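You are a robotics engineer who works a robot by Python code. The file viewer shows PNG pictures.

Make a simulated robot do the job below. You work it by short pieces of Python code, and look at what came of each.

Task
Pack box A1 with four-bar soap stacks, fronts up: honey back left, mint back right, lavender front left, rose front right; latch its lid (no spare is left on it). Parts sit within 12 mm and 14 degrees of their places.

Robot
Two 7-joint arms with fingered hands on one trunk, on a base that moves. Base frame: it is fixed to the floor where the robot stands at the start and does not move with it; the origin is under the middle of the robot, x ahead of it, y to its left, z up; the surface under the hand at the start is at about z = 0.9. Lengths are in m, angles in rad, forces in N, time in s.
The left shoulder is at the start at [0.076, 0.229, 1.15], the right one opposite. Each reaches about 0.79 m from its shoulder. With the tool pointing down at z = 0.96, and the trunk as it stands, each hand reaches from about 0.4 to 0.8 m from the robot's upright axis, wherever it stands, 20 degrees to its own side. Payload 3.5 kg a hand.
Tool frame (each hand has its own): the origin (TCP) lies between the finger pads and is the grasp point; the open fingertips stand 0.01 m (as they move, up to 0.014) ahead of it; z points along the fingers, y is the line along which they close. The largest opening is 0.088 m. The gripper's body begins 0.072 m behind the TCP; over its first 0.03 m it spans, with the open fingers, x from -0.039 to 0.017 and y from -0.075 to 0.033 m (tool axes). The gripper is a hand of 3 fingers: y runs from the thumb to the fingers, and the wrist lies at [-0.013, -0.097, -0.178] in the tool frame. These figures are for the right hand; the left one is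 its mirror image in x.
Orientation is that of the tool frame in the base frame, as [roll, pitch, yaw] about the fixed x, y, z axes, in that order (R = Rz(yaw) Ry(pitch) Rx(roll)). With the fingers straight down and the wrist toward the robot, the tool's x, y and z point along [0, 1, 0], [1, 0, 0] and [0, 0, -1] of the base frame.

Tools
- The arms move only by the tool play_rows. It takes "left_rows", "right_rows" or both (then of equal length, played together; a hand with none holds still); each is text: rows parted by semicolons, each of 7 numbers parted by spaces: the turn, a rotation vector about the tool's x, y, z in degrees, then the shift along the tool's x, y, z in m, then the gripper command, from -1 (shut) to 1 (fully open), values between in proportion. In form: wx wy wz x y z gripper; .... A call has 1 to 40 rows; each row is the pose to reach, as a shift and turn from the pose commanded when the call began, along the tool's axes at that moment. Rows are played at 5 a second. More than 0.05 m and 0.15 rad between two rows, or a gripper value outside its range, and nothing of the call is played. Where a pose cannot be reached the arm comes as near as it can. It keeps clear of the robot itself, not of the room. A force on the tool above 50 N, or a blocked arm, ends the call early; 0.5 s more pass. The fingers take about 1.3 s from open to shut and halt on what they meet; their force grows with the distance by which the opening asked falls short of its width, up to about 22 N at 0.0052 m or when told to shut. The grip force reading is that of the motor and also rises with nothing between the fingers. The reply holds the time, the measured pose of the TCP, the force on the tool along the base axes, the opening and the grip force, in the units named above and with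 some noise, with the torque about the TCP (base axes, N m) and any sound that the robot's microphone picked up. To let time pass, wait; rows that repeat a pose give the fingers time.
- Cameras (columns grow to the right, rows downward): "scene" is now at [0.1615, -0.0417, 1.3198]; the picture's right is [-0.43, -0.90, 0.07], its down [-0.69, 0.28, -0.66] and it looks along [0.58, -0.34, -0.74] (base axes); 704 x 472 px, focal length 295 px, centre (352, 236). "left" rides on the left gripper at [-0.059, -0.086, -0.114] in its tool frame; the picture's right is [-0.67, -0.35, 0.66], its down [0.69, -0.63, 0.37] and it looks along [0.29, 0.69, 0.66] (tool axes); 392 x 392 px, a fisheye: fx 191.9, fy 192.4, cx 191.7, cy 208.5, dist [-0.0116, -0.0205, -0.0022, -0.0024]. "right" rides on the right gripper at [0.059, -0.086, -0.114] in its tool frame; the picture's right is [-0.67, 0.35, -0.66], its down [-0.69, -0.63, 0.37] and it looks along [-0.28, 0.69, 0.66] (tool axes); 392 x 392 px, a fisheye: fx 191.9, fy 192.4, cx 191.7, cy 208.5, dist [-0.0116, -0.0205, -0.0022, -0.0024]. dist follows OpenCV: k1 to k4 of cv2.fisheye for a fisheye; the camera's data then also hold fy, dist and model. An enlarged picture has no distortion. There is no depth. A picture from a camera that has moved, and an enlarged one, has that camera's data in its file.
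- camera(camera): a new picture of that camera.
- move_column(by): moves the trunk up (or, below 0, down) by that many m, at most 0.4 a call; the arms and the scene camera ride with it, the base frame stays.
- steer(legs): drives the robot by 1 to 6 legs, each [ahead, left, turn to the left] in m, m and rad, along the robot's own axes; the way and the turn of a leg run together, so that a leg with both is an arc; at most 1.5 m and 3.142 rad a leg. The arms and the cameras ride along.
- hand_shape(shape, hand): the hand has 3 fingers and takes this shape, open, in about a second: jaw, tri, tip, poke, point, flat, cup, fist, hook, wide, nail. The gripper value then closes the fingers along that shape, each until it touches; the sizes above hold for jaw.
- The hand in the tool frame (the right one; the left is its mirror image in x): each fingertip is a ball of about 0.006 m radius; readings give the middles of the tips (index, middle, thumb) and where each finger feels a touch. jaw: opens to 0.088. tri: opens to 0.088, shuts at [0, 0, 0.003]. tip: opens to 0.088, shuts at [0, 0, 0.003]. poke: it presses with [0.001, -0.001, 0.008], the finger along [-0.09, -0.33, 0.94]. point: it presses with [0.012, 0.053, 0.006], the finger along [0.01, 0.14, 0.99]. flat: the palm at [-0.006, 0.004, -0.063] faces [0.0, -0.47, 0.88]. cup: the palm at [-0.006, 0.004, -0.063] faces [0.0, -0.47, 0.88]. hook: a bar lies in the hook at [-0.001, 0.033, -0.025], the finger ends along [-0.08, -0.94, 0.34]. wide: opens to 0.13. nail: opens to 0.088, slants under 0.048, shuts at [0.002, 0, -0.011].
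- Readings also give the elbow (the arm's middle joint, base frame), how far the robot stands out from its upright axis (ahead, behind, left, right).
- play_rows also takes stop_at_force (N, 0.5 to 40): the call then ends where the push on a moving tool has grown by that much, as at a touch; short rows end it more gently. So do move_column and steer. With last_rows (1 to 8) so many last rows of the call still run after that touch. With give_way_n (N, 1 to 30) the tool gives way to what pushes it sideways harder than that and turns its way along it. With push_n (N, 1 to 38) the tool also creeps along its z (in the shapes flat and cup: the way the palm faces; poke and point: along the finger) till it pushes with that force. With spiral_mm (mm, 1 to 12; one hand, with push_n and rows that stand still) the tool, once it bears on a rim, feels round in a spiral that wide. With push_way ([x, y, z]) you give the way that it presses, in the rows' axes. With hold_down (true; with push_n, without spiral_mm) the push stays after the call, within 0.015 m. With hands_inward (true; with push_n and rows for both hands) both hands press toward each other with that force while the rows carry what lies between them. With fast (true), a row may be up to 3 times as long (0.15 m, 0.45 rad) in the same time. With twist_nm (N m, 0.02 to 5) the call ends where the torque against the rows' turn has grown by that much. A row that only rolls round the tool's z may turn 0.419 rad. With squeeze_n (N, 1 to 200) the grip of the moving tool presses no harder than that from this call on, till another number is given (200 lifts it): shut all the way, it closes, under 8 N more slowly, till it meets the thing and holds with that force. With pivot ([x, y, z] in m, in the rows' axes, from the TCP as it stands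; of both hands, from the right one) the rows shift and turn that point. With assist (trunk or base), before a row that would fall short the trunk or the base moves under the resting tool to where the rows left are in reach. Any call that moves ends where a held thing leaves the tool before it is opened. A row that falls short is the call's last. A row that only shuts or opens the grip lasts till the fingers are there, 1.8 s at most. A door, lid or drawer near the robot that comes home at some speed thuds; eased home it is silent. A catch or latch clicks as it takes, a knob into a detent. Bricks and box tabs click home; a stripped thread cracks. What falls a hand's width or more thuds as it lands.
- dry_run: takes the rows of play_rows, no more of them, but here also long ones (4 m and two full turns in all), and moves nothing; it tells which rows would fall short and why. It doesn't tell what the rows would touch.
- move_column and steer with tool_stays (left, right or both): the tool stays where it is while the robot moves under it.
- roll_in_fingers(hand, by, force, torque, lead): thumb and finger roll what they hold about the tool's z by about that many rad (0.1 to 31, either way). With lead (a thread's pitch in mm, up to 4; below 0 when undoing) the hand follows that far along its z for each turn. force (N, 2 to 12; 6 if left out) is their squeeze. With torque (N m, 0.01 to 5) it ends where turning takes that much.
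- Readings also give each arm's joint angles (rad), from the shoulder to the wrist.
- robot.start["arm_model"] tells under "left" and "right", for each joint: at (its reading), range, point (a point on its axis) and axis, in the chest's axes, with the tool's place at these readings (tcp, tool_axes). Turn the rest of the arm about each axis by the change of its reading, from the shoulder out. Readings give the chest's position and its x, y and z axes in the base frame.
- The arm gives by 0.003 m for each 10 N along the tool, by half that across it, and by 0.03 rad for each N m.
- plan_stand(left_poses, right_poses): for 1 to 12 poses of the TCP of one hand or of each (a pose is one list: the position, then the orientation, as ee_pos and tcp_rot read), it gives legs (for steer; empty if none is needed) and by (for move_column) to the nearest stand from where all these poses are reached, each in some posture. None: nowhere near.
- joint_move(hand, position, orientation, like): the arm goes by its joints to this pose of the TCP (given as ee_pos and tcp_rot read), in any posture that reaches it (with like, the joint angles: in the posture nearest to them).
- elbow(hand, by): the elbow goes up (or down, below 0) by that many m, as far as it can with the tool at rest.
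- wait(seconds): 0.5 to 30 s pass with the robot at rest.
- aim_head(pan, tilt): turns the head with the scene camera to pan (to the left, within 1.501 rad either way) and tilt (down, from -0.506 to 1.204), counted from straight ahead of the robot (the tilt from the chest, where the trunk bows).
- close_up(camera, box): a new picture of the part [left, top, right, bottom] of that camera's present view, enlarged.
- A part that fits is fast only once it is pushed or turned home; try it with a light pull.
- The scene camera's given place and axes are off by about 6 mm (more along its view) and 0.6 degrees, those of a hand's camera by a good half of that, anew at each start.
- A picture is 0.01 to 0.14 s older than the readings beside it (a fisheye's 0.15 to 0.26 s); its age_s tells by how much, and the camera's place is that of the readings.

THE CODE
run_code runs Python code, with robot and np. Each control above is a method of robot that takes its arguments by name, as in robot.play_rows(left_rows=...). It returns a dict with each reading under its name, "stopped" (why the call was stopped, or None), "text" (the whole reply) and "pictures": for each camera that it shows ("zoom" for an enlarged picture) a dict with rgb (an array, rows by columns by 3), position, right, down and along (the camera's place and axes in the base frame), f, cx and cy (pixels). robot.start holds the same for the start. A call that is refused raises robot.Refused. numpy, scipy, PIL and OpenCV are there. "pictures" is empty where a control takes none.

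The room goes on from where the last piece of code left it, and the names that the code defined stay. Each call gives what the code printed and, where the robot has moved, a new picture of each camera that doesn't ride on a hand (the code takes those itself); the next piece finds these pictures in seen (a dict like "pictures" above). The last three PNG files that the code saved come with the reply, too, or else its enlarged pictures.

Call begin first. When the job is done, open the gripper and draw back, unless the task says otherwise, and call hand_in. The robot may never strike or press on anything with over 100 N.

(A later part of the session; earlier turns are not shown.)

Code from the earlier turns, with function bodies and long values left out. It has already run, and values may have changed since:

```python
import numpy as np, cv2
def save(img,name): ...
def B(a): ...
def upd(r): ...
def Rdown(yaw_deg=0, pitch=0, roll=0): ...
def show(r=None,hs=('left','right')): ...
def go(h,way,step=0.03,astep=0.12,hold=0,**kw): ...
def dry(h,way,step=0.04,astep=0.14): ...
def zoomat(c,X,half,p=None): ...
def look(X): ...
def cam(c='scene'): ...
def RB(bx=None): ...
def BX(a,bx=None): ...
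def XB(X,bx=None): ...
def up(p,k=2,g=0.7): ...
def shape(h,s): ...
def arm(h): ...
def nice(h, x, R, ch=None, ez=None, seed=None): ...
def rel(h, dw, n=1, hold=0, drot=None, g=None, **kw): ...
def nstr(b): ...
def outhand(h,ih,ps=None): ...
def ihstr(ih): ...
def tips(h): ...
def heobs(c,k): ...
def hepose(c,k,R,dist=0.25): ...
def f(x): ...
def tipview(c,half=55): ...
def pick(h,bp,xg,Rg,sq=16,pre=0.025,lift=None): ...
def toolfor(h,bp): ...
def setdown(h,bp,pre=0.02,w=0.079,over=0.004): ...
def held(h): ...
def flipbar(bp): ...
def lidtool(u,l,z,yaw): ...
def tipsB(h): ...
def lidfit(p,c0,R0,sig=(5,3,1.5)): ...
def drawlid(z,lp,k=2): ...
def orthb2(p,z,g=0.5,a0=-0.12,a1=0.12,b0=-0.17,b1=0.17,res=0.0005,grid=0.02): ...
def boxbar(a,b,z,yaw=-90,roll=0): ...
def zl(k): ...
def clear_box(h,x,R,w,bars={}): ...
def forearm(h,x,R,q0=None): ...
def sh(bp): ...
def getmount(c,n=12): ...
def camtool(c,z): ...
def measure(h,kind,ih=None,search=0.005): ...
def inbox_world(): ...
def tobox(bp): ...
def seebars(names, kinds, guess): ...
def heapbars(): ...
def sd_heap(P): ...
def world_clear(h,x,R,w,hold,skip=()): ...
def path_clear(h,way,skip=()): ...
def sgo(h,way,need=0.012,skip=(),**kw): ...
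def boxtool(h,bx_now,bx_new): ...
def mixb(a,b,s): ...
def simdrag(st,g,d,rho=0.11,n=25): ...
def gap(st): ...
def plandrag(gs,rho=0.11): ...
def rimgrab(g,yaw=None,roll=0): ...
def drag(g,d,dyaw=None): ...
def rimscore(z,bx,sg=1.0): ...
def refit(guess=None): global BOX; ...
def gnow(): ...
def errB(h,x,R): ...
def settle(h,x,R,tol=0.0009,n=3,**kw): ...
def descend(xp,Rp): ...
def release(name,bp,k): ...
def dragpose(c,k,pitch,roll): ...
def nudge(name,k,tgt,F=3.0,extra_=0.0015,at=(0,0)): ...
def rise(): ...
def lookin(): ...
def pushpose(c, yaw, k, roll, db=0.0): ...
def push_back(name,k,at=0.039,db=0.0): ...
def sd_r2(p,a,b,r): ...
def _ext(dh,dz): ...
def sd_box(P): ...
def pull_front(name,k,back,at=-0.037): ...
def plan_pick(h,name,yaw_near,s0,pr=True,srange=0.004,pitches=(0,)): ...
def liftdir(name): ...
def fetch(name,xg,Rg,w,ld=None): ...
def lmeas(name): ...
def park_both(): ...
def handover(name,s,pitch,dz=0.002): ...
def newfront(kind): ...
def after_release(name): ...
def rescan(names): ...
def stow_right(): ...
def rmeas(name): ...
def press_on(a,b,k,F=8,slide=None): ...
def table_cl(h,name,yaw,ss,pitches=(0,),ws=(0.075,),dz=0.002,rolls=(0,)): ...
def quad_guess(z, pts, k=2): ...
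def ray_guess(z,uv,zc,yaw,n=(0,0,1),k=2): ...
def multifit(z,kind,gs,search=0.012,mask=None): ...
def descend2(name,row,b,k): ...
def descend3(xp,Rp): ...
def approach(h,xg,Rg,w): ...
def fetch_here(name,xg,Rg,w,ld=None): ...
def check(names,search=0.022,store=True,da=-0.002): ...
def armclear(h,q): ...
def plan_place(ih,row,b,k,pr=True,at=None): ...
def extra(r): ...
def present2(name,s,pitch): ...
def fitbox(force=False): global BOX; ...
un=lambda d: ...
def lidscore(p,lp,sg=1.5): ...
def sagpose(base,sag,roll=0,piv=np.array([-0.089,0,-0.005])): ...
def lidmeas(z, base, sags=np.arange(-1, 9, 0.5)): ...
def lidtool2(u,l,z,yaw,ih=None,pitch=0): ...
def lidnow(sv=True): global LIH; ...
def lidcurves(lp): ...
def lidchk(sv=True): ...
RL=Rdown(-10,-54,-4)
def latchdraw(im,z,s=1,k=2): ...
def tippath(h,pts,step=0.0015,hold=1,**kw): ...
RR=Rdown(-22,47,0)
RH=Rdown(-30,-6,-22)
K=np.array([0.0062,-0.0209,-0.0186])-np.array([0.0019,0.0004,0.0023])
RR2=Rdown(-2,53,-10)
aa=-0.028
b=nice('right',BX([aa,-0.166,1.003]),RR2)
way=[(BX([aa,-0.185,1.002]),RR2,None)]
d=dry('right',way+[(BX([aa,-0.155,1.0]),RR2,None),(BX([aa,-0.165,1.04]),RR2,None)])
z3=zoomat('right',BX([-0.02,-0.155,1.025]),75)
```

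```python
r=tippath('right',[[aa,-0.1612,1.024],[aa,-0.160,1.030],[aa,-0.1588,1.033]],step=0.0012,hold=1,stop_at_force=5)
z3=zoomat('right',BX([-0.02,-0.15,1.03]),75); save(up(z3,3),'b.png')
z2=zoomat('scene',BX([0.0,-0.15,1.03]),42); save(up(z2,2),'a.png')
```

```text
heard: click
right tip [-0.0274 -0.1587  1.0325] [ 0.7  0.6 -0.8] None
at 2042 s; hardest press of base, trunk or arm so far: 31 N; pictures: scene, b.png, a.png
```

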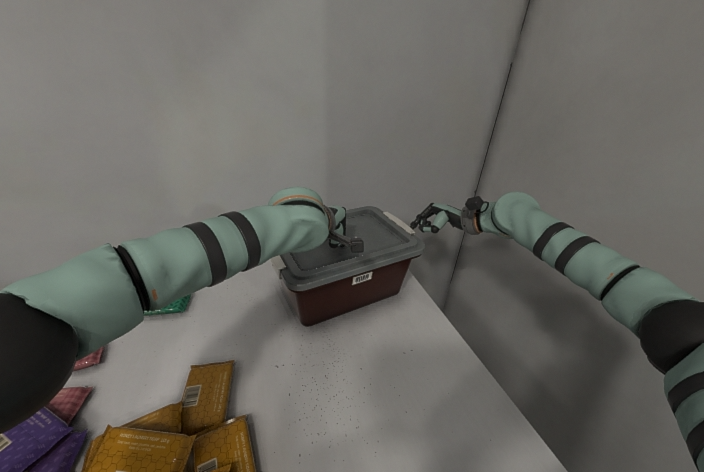

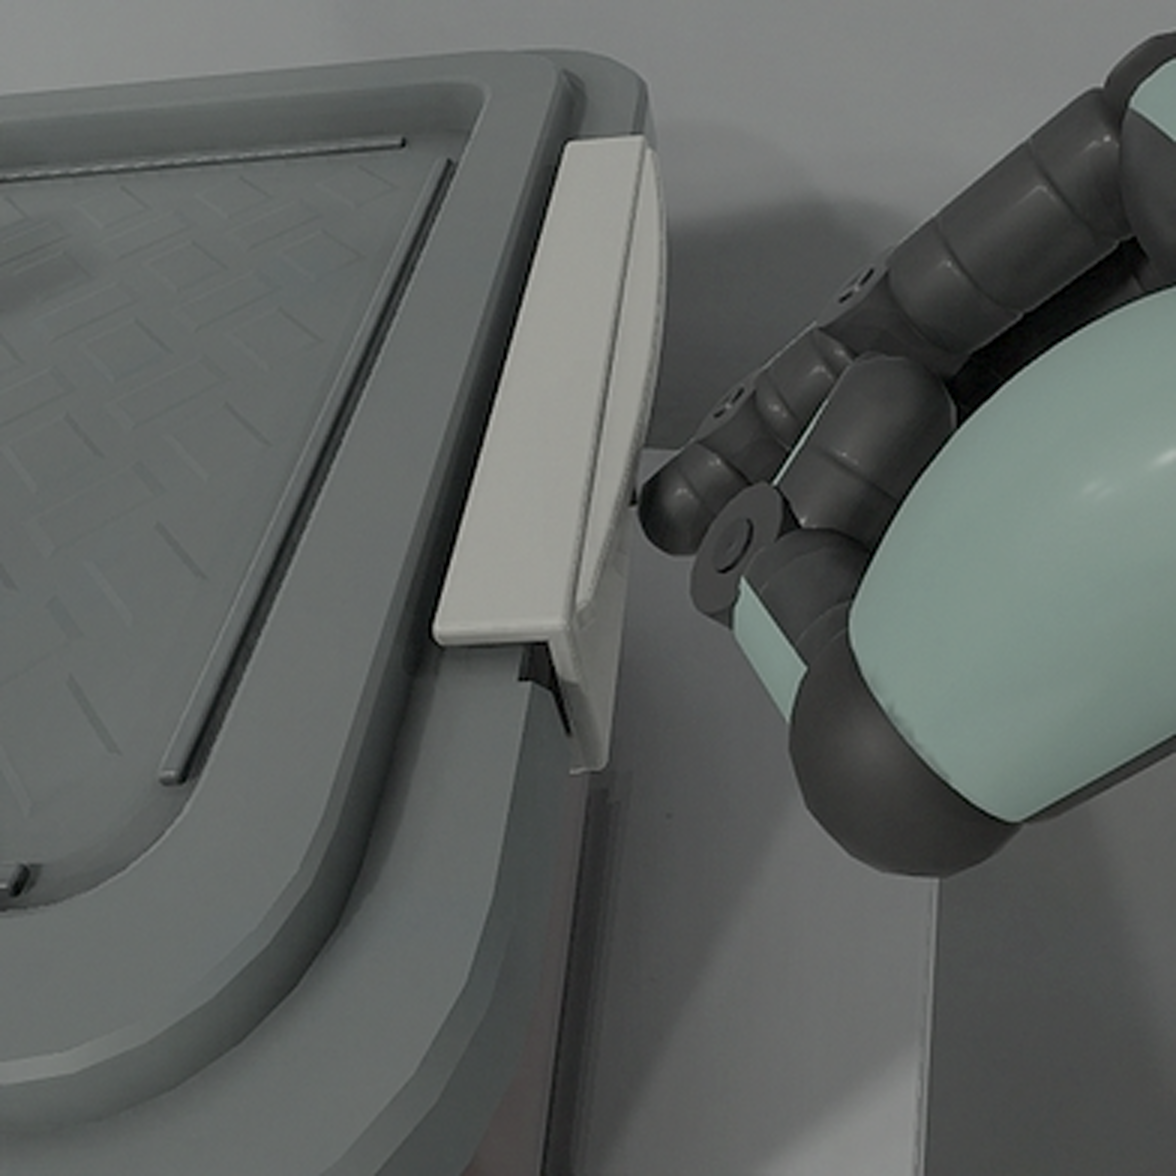

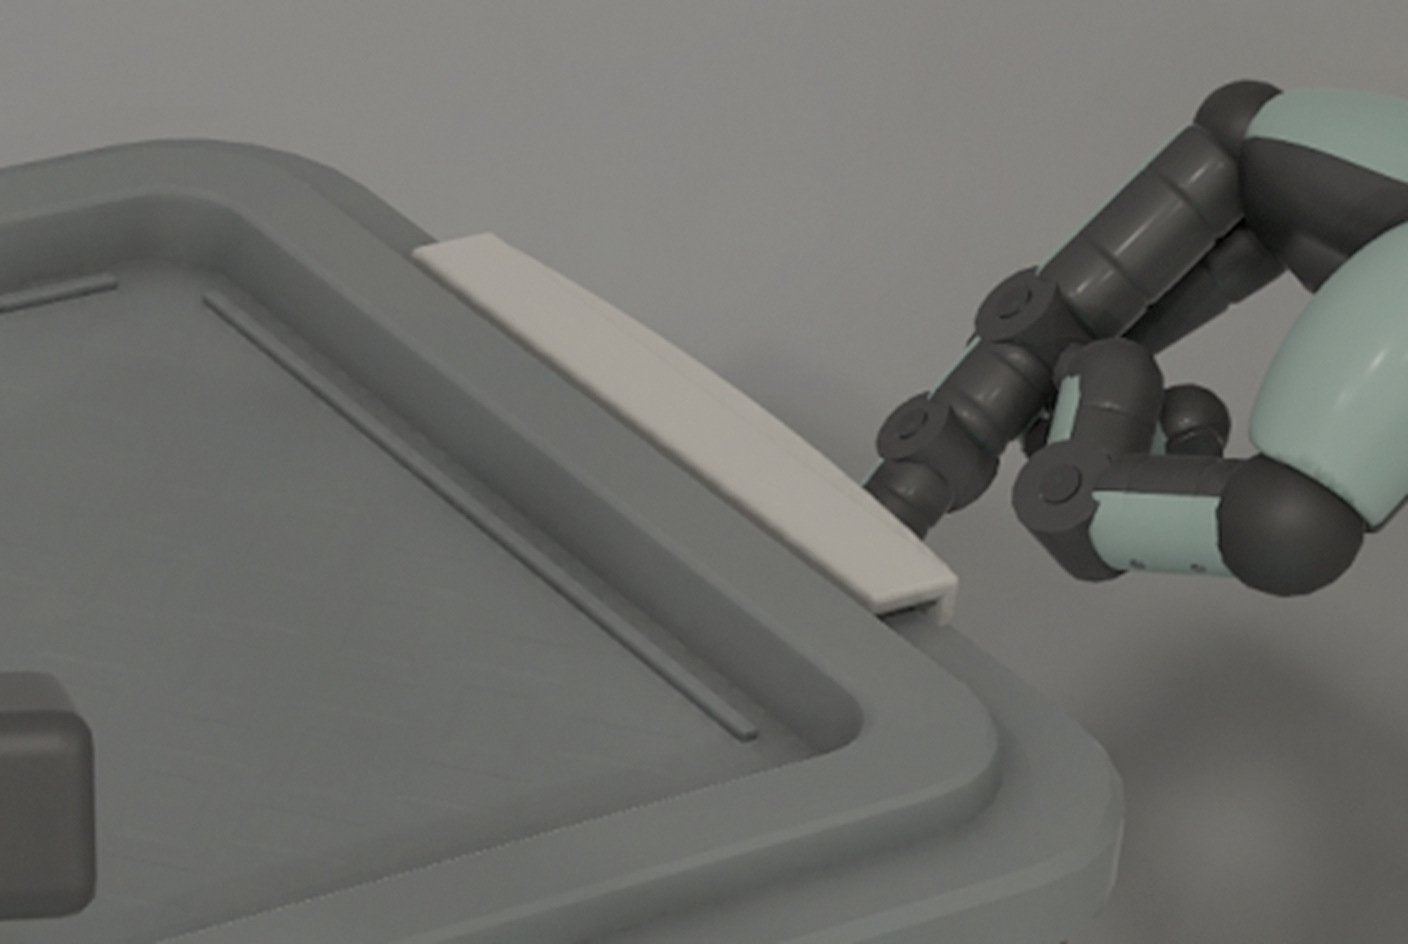

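```python
tippath('right',[[aa,-0.166,1.033],[aa,-0.166,1.040]],step=0.003)
tippath('right',[[aa,-0.152,1.040]],step=0.001,hold=0,stop_at_force=3)
tippath('right',[[aa,-0.20,1.05],[aa,-0.21,1.10]],step=0.012)
r=rel('left',[0,0,0.07],n=6); print(tipsB('left'))
wl=[(BX([-0.04,0.15,1.14]),RH,None),(B([0.60,-0.04,1.2]),Rdown(-25,0,0),None)]
wr=[(B([0.68,-0.66,1.15]),Rdown(-8,30,0),None),(B([0.58,-0.60,1.18]),Rdown(-5,15,0),None)]
dl=dry('left',wl); dr=dry('right',wr); print(dl,dr)
if 'every row' in dl: go('left',wl); arm('left')
if 'every row' in dr: go('right',wr); arm('right')
shape('left','jaw'); shape('right','jaw'); show()
lp,z=lidchk(sv=False); save(up(z,2),'a.png')
```

```text
right tip [-0.028  -0.1681  1.0393] [-0.  -0.4  0.9] None
STOPPED: stopped in row 10 (right hand): the force on the tool changed by as much as was asked; the commanded pose now lies on the row's line, as far along as the tool got
right tip [-0.0268 -0.1603  1.04  ] [-0.3 -0.3 -0.7] [[0.0033, 0.0032, 0.009], None, None]
right tip [-0.031  -0.2097  1.1017] [-0.9 -0.3  0.1] None
[[-0.0219, 0.0131, 1.1053], [-0.0253, 0.0353, 1.1416], [-0.0325, 0.0236, 1.1401]]
every row is in reach
left fingertips at the last pose, as now bent (base frame): [[0.535, -0.272, 1.198], [0.541, -0.264, 1.239], [0.531, -0.273, 1.235]] every row is in reach
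right fingertips at the last pose, as now bent (base frame): [[0.302, -0.774, 1.179], [0.292, -0.791, 1.217], [0.298, -0.779, 1.214]]
left q [ 2.06  1.46 -1.33  1.83  2.23 -1.48  0.89] elbow [0.323 0.209 1.286] wrist [0.515 0.015 1.377]
right q [ 1.41  1.81 -0.75  1.89  2.22 -1.5   1.19] elbow [ 0.235 -0.771  1.241] wrist [ 0.474 -0.646  1.349]
l T [ 0.601  -0.0396  1.1968] y [ 0.907 -0.422  0.001] z [ 0.001  0.002 -1.   ] F [-0.1  0.1  0.4] op 0.0827 gf 0.0
r T [ 0.5774 -0.5987  1.1786] y [ 0.996 -0.089 -0.002] z [ 0.022  0.257 -0.966] F [ 0.4 -0.5  0.5] op 0.0791 gf 0.1
grid [3.55 0.5  0.  ] refined [ 2.  -2.2 -1.2  0.1 -0.6 -0.1] 5.23
lid in box [   2.    -2.2 1041.5] yaw -0.06 n [ 0.004 -0.001  1.   ]
at 2060 s; hardest press of base, trunk or arm so far: 31 N; pictures: scene, a.png
```

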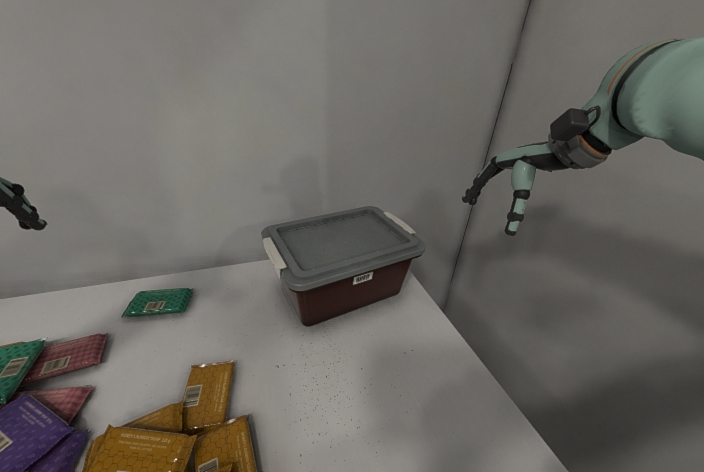

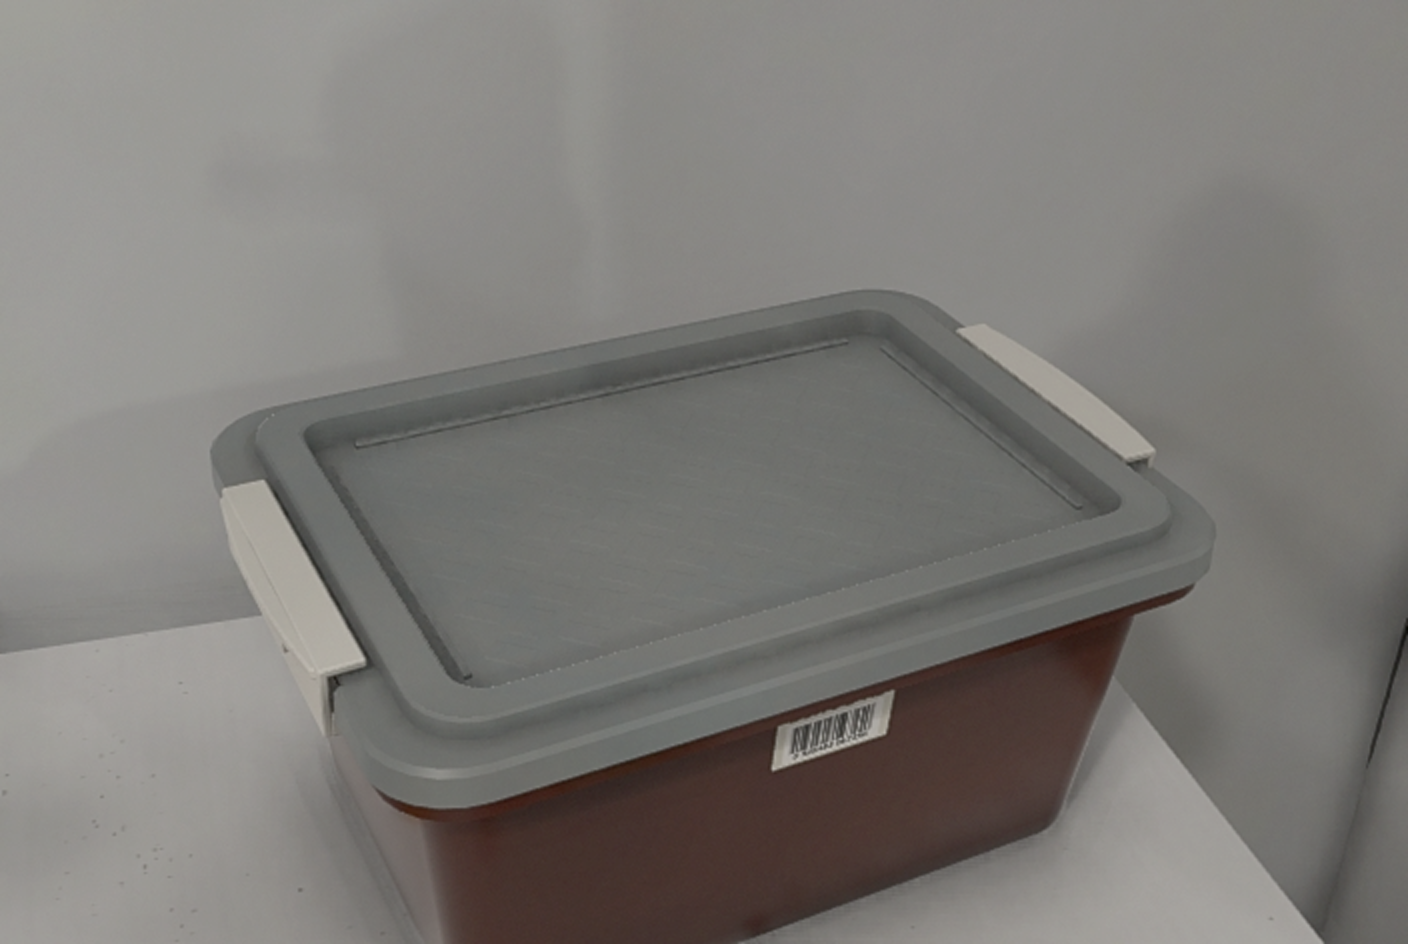

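```python
p0=robot.start['pictures']['scene']; save(up(p0,2),'a.png')
look(B([0.68,0.12,0.92])); p1=cam('scene'); save(up(p1,2),'b.png')
look(B([0.72,-0.15,0.95])); r=upd(robot.wait(seconds=2.0)); extra(r); p2=cam('scene'); save(up(p2,2),'c.png'); show()
```

```text
l T [ 0.6011 -0.0395  1.1968] y [ 0.907 -0.422  0.001] z [ 0.001  0.002 -1.   ] F [ 0.  -0.3 -1.2] op 0.0827 gf 0.0
r T [ 0.5772 -0.5989  1.179 ] y [ 0.996 -0.089 -0.002] z [ 0.022  0.257 -0.966] F [-0.1 -0.   0.2] op 0.0818 gf 0.1
at 2068 s; hardest press of base, trunk or arm so far: 31 N; pictures: scene, a.png, b.png, c.png
```

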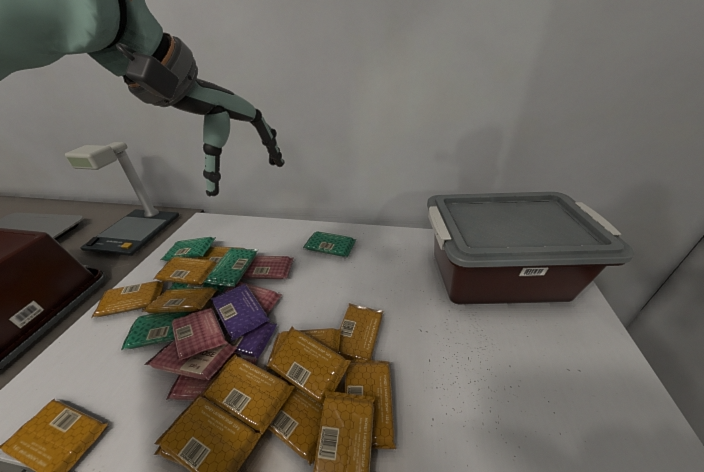

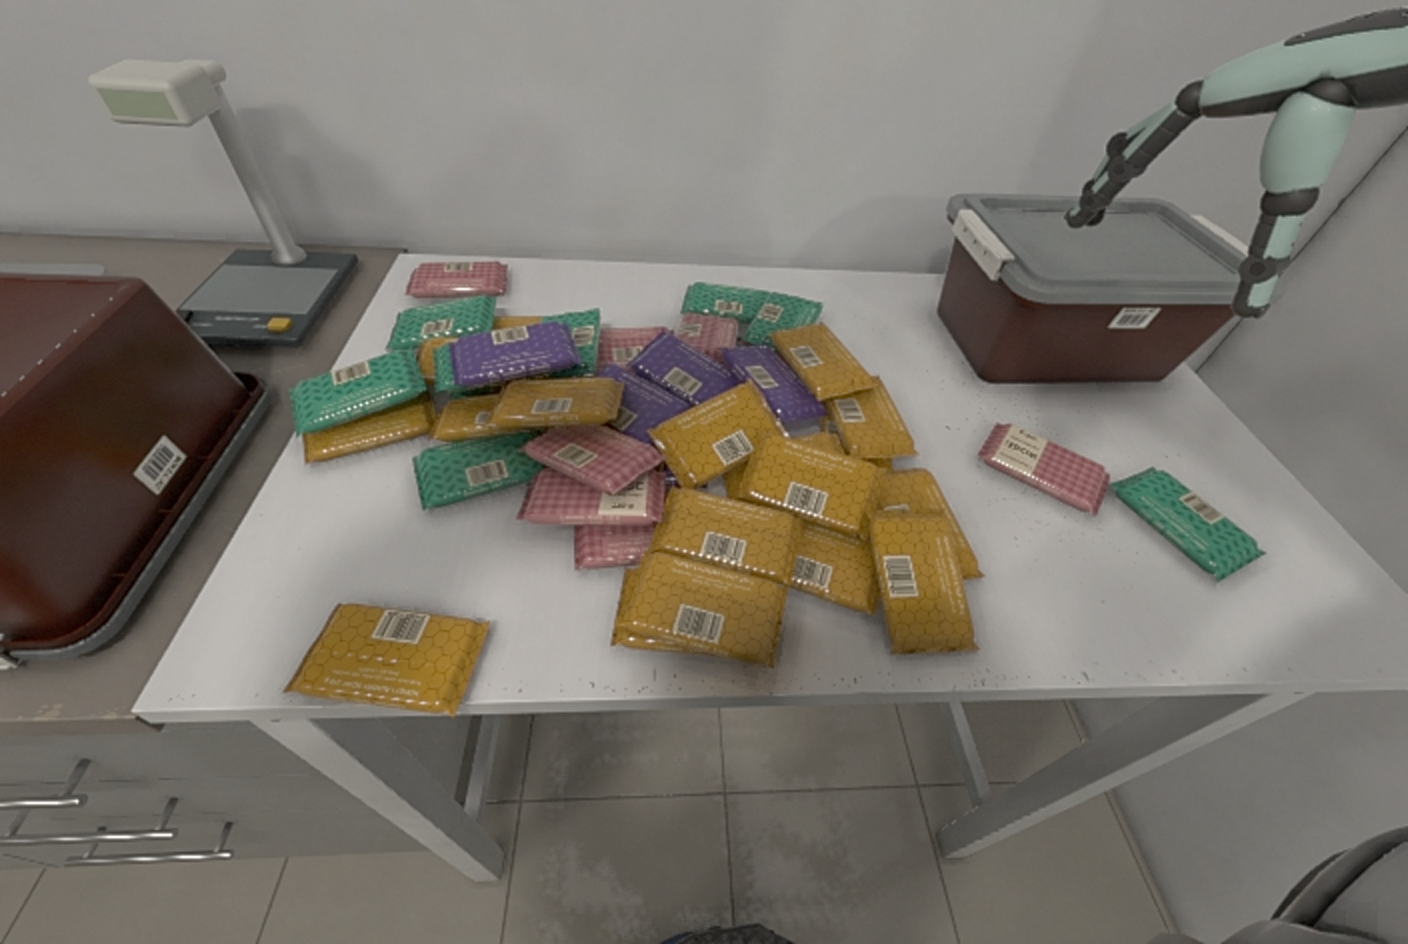

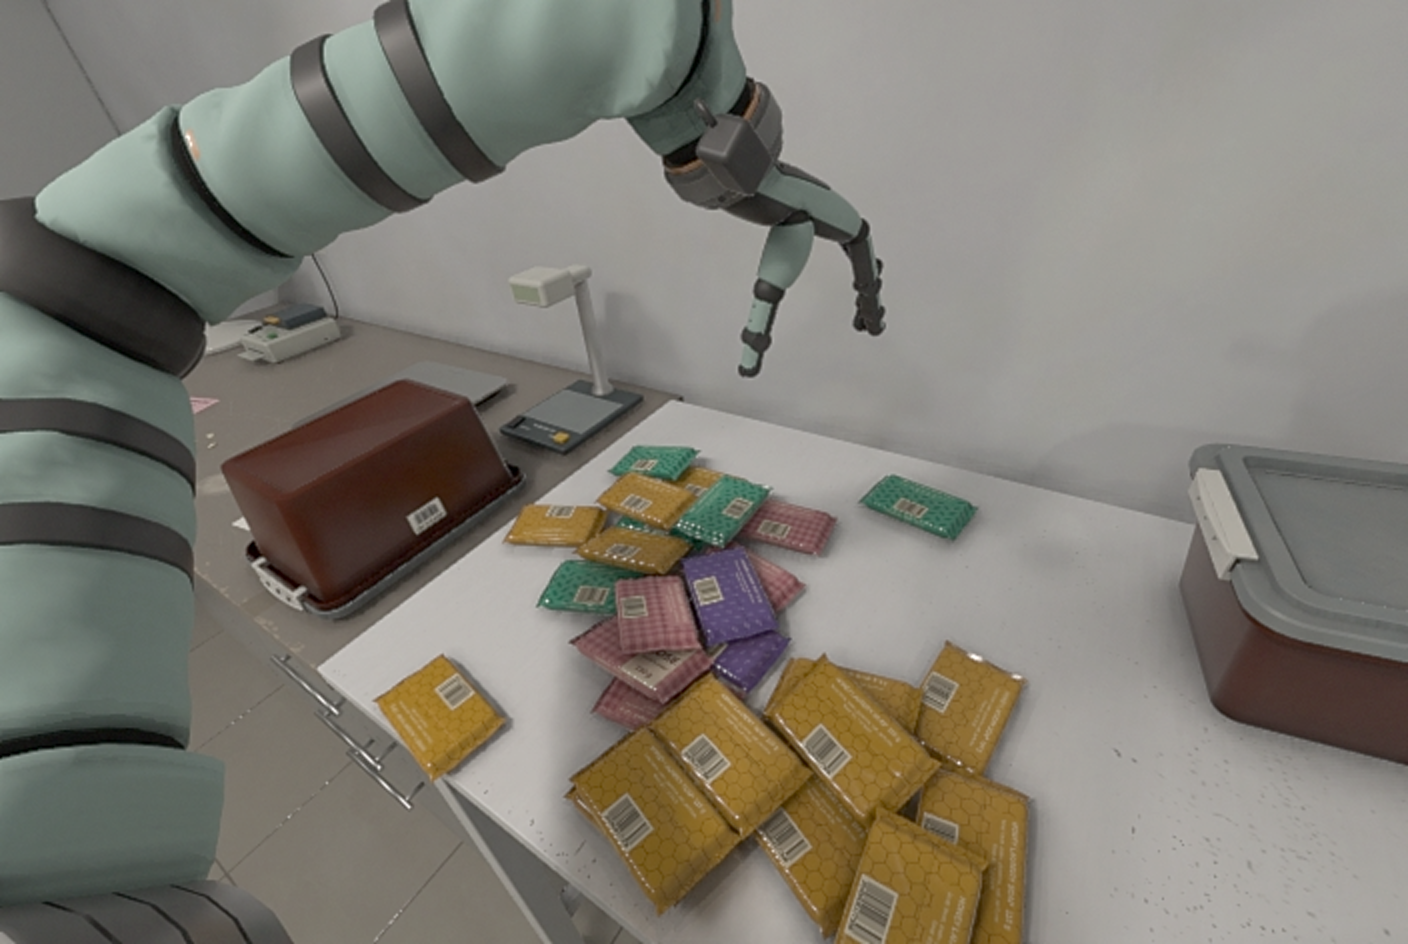

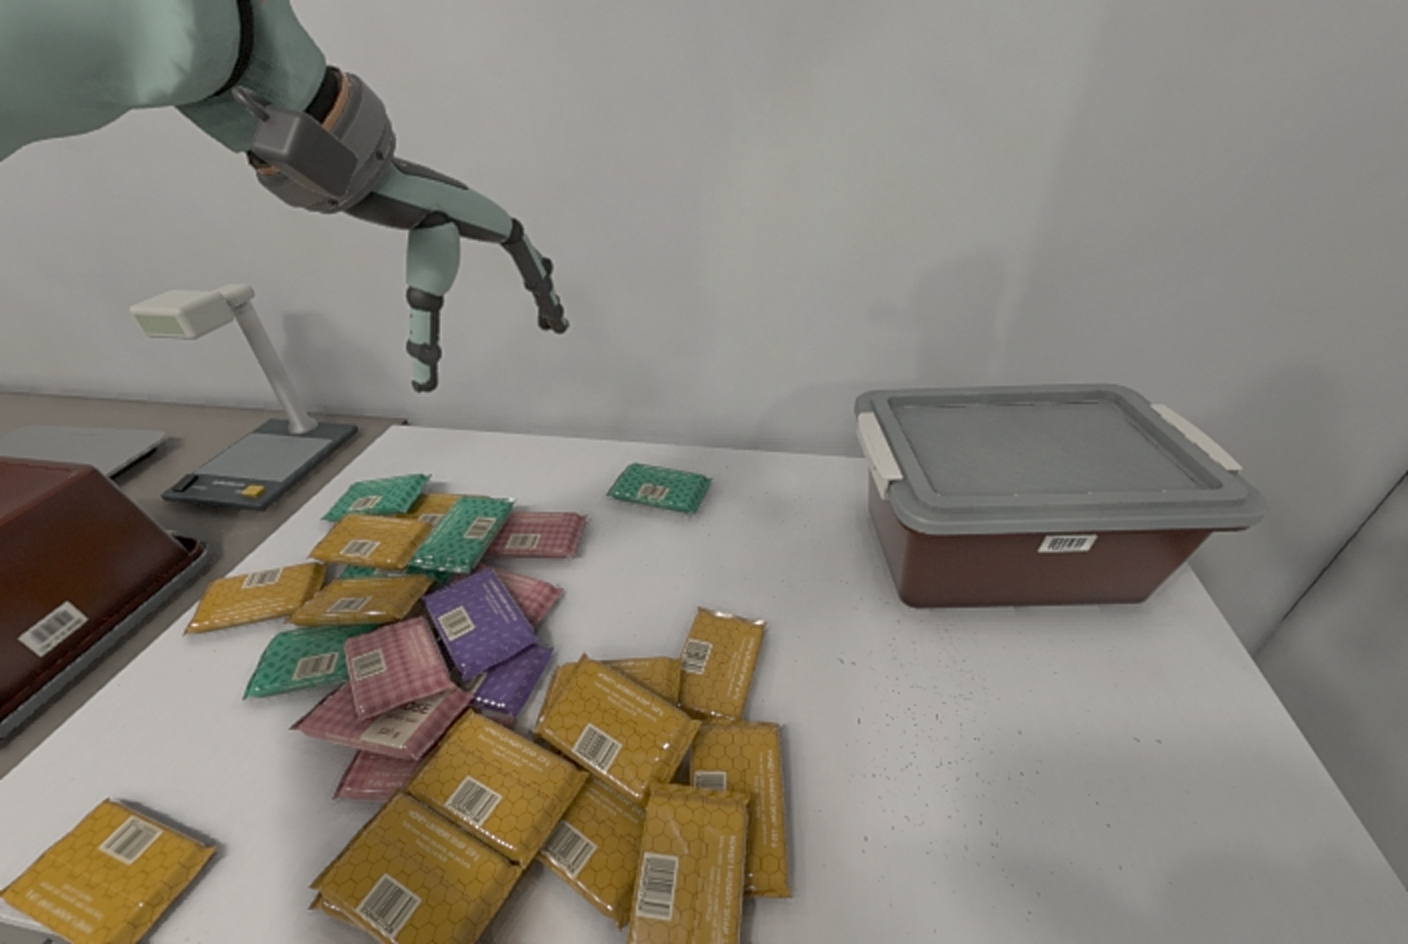

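Request:
hand_in()

```text
Handed in.
```

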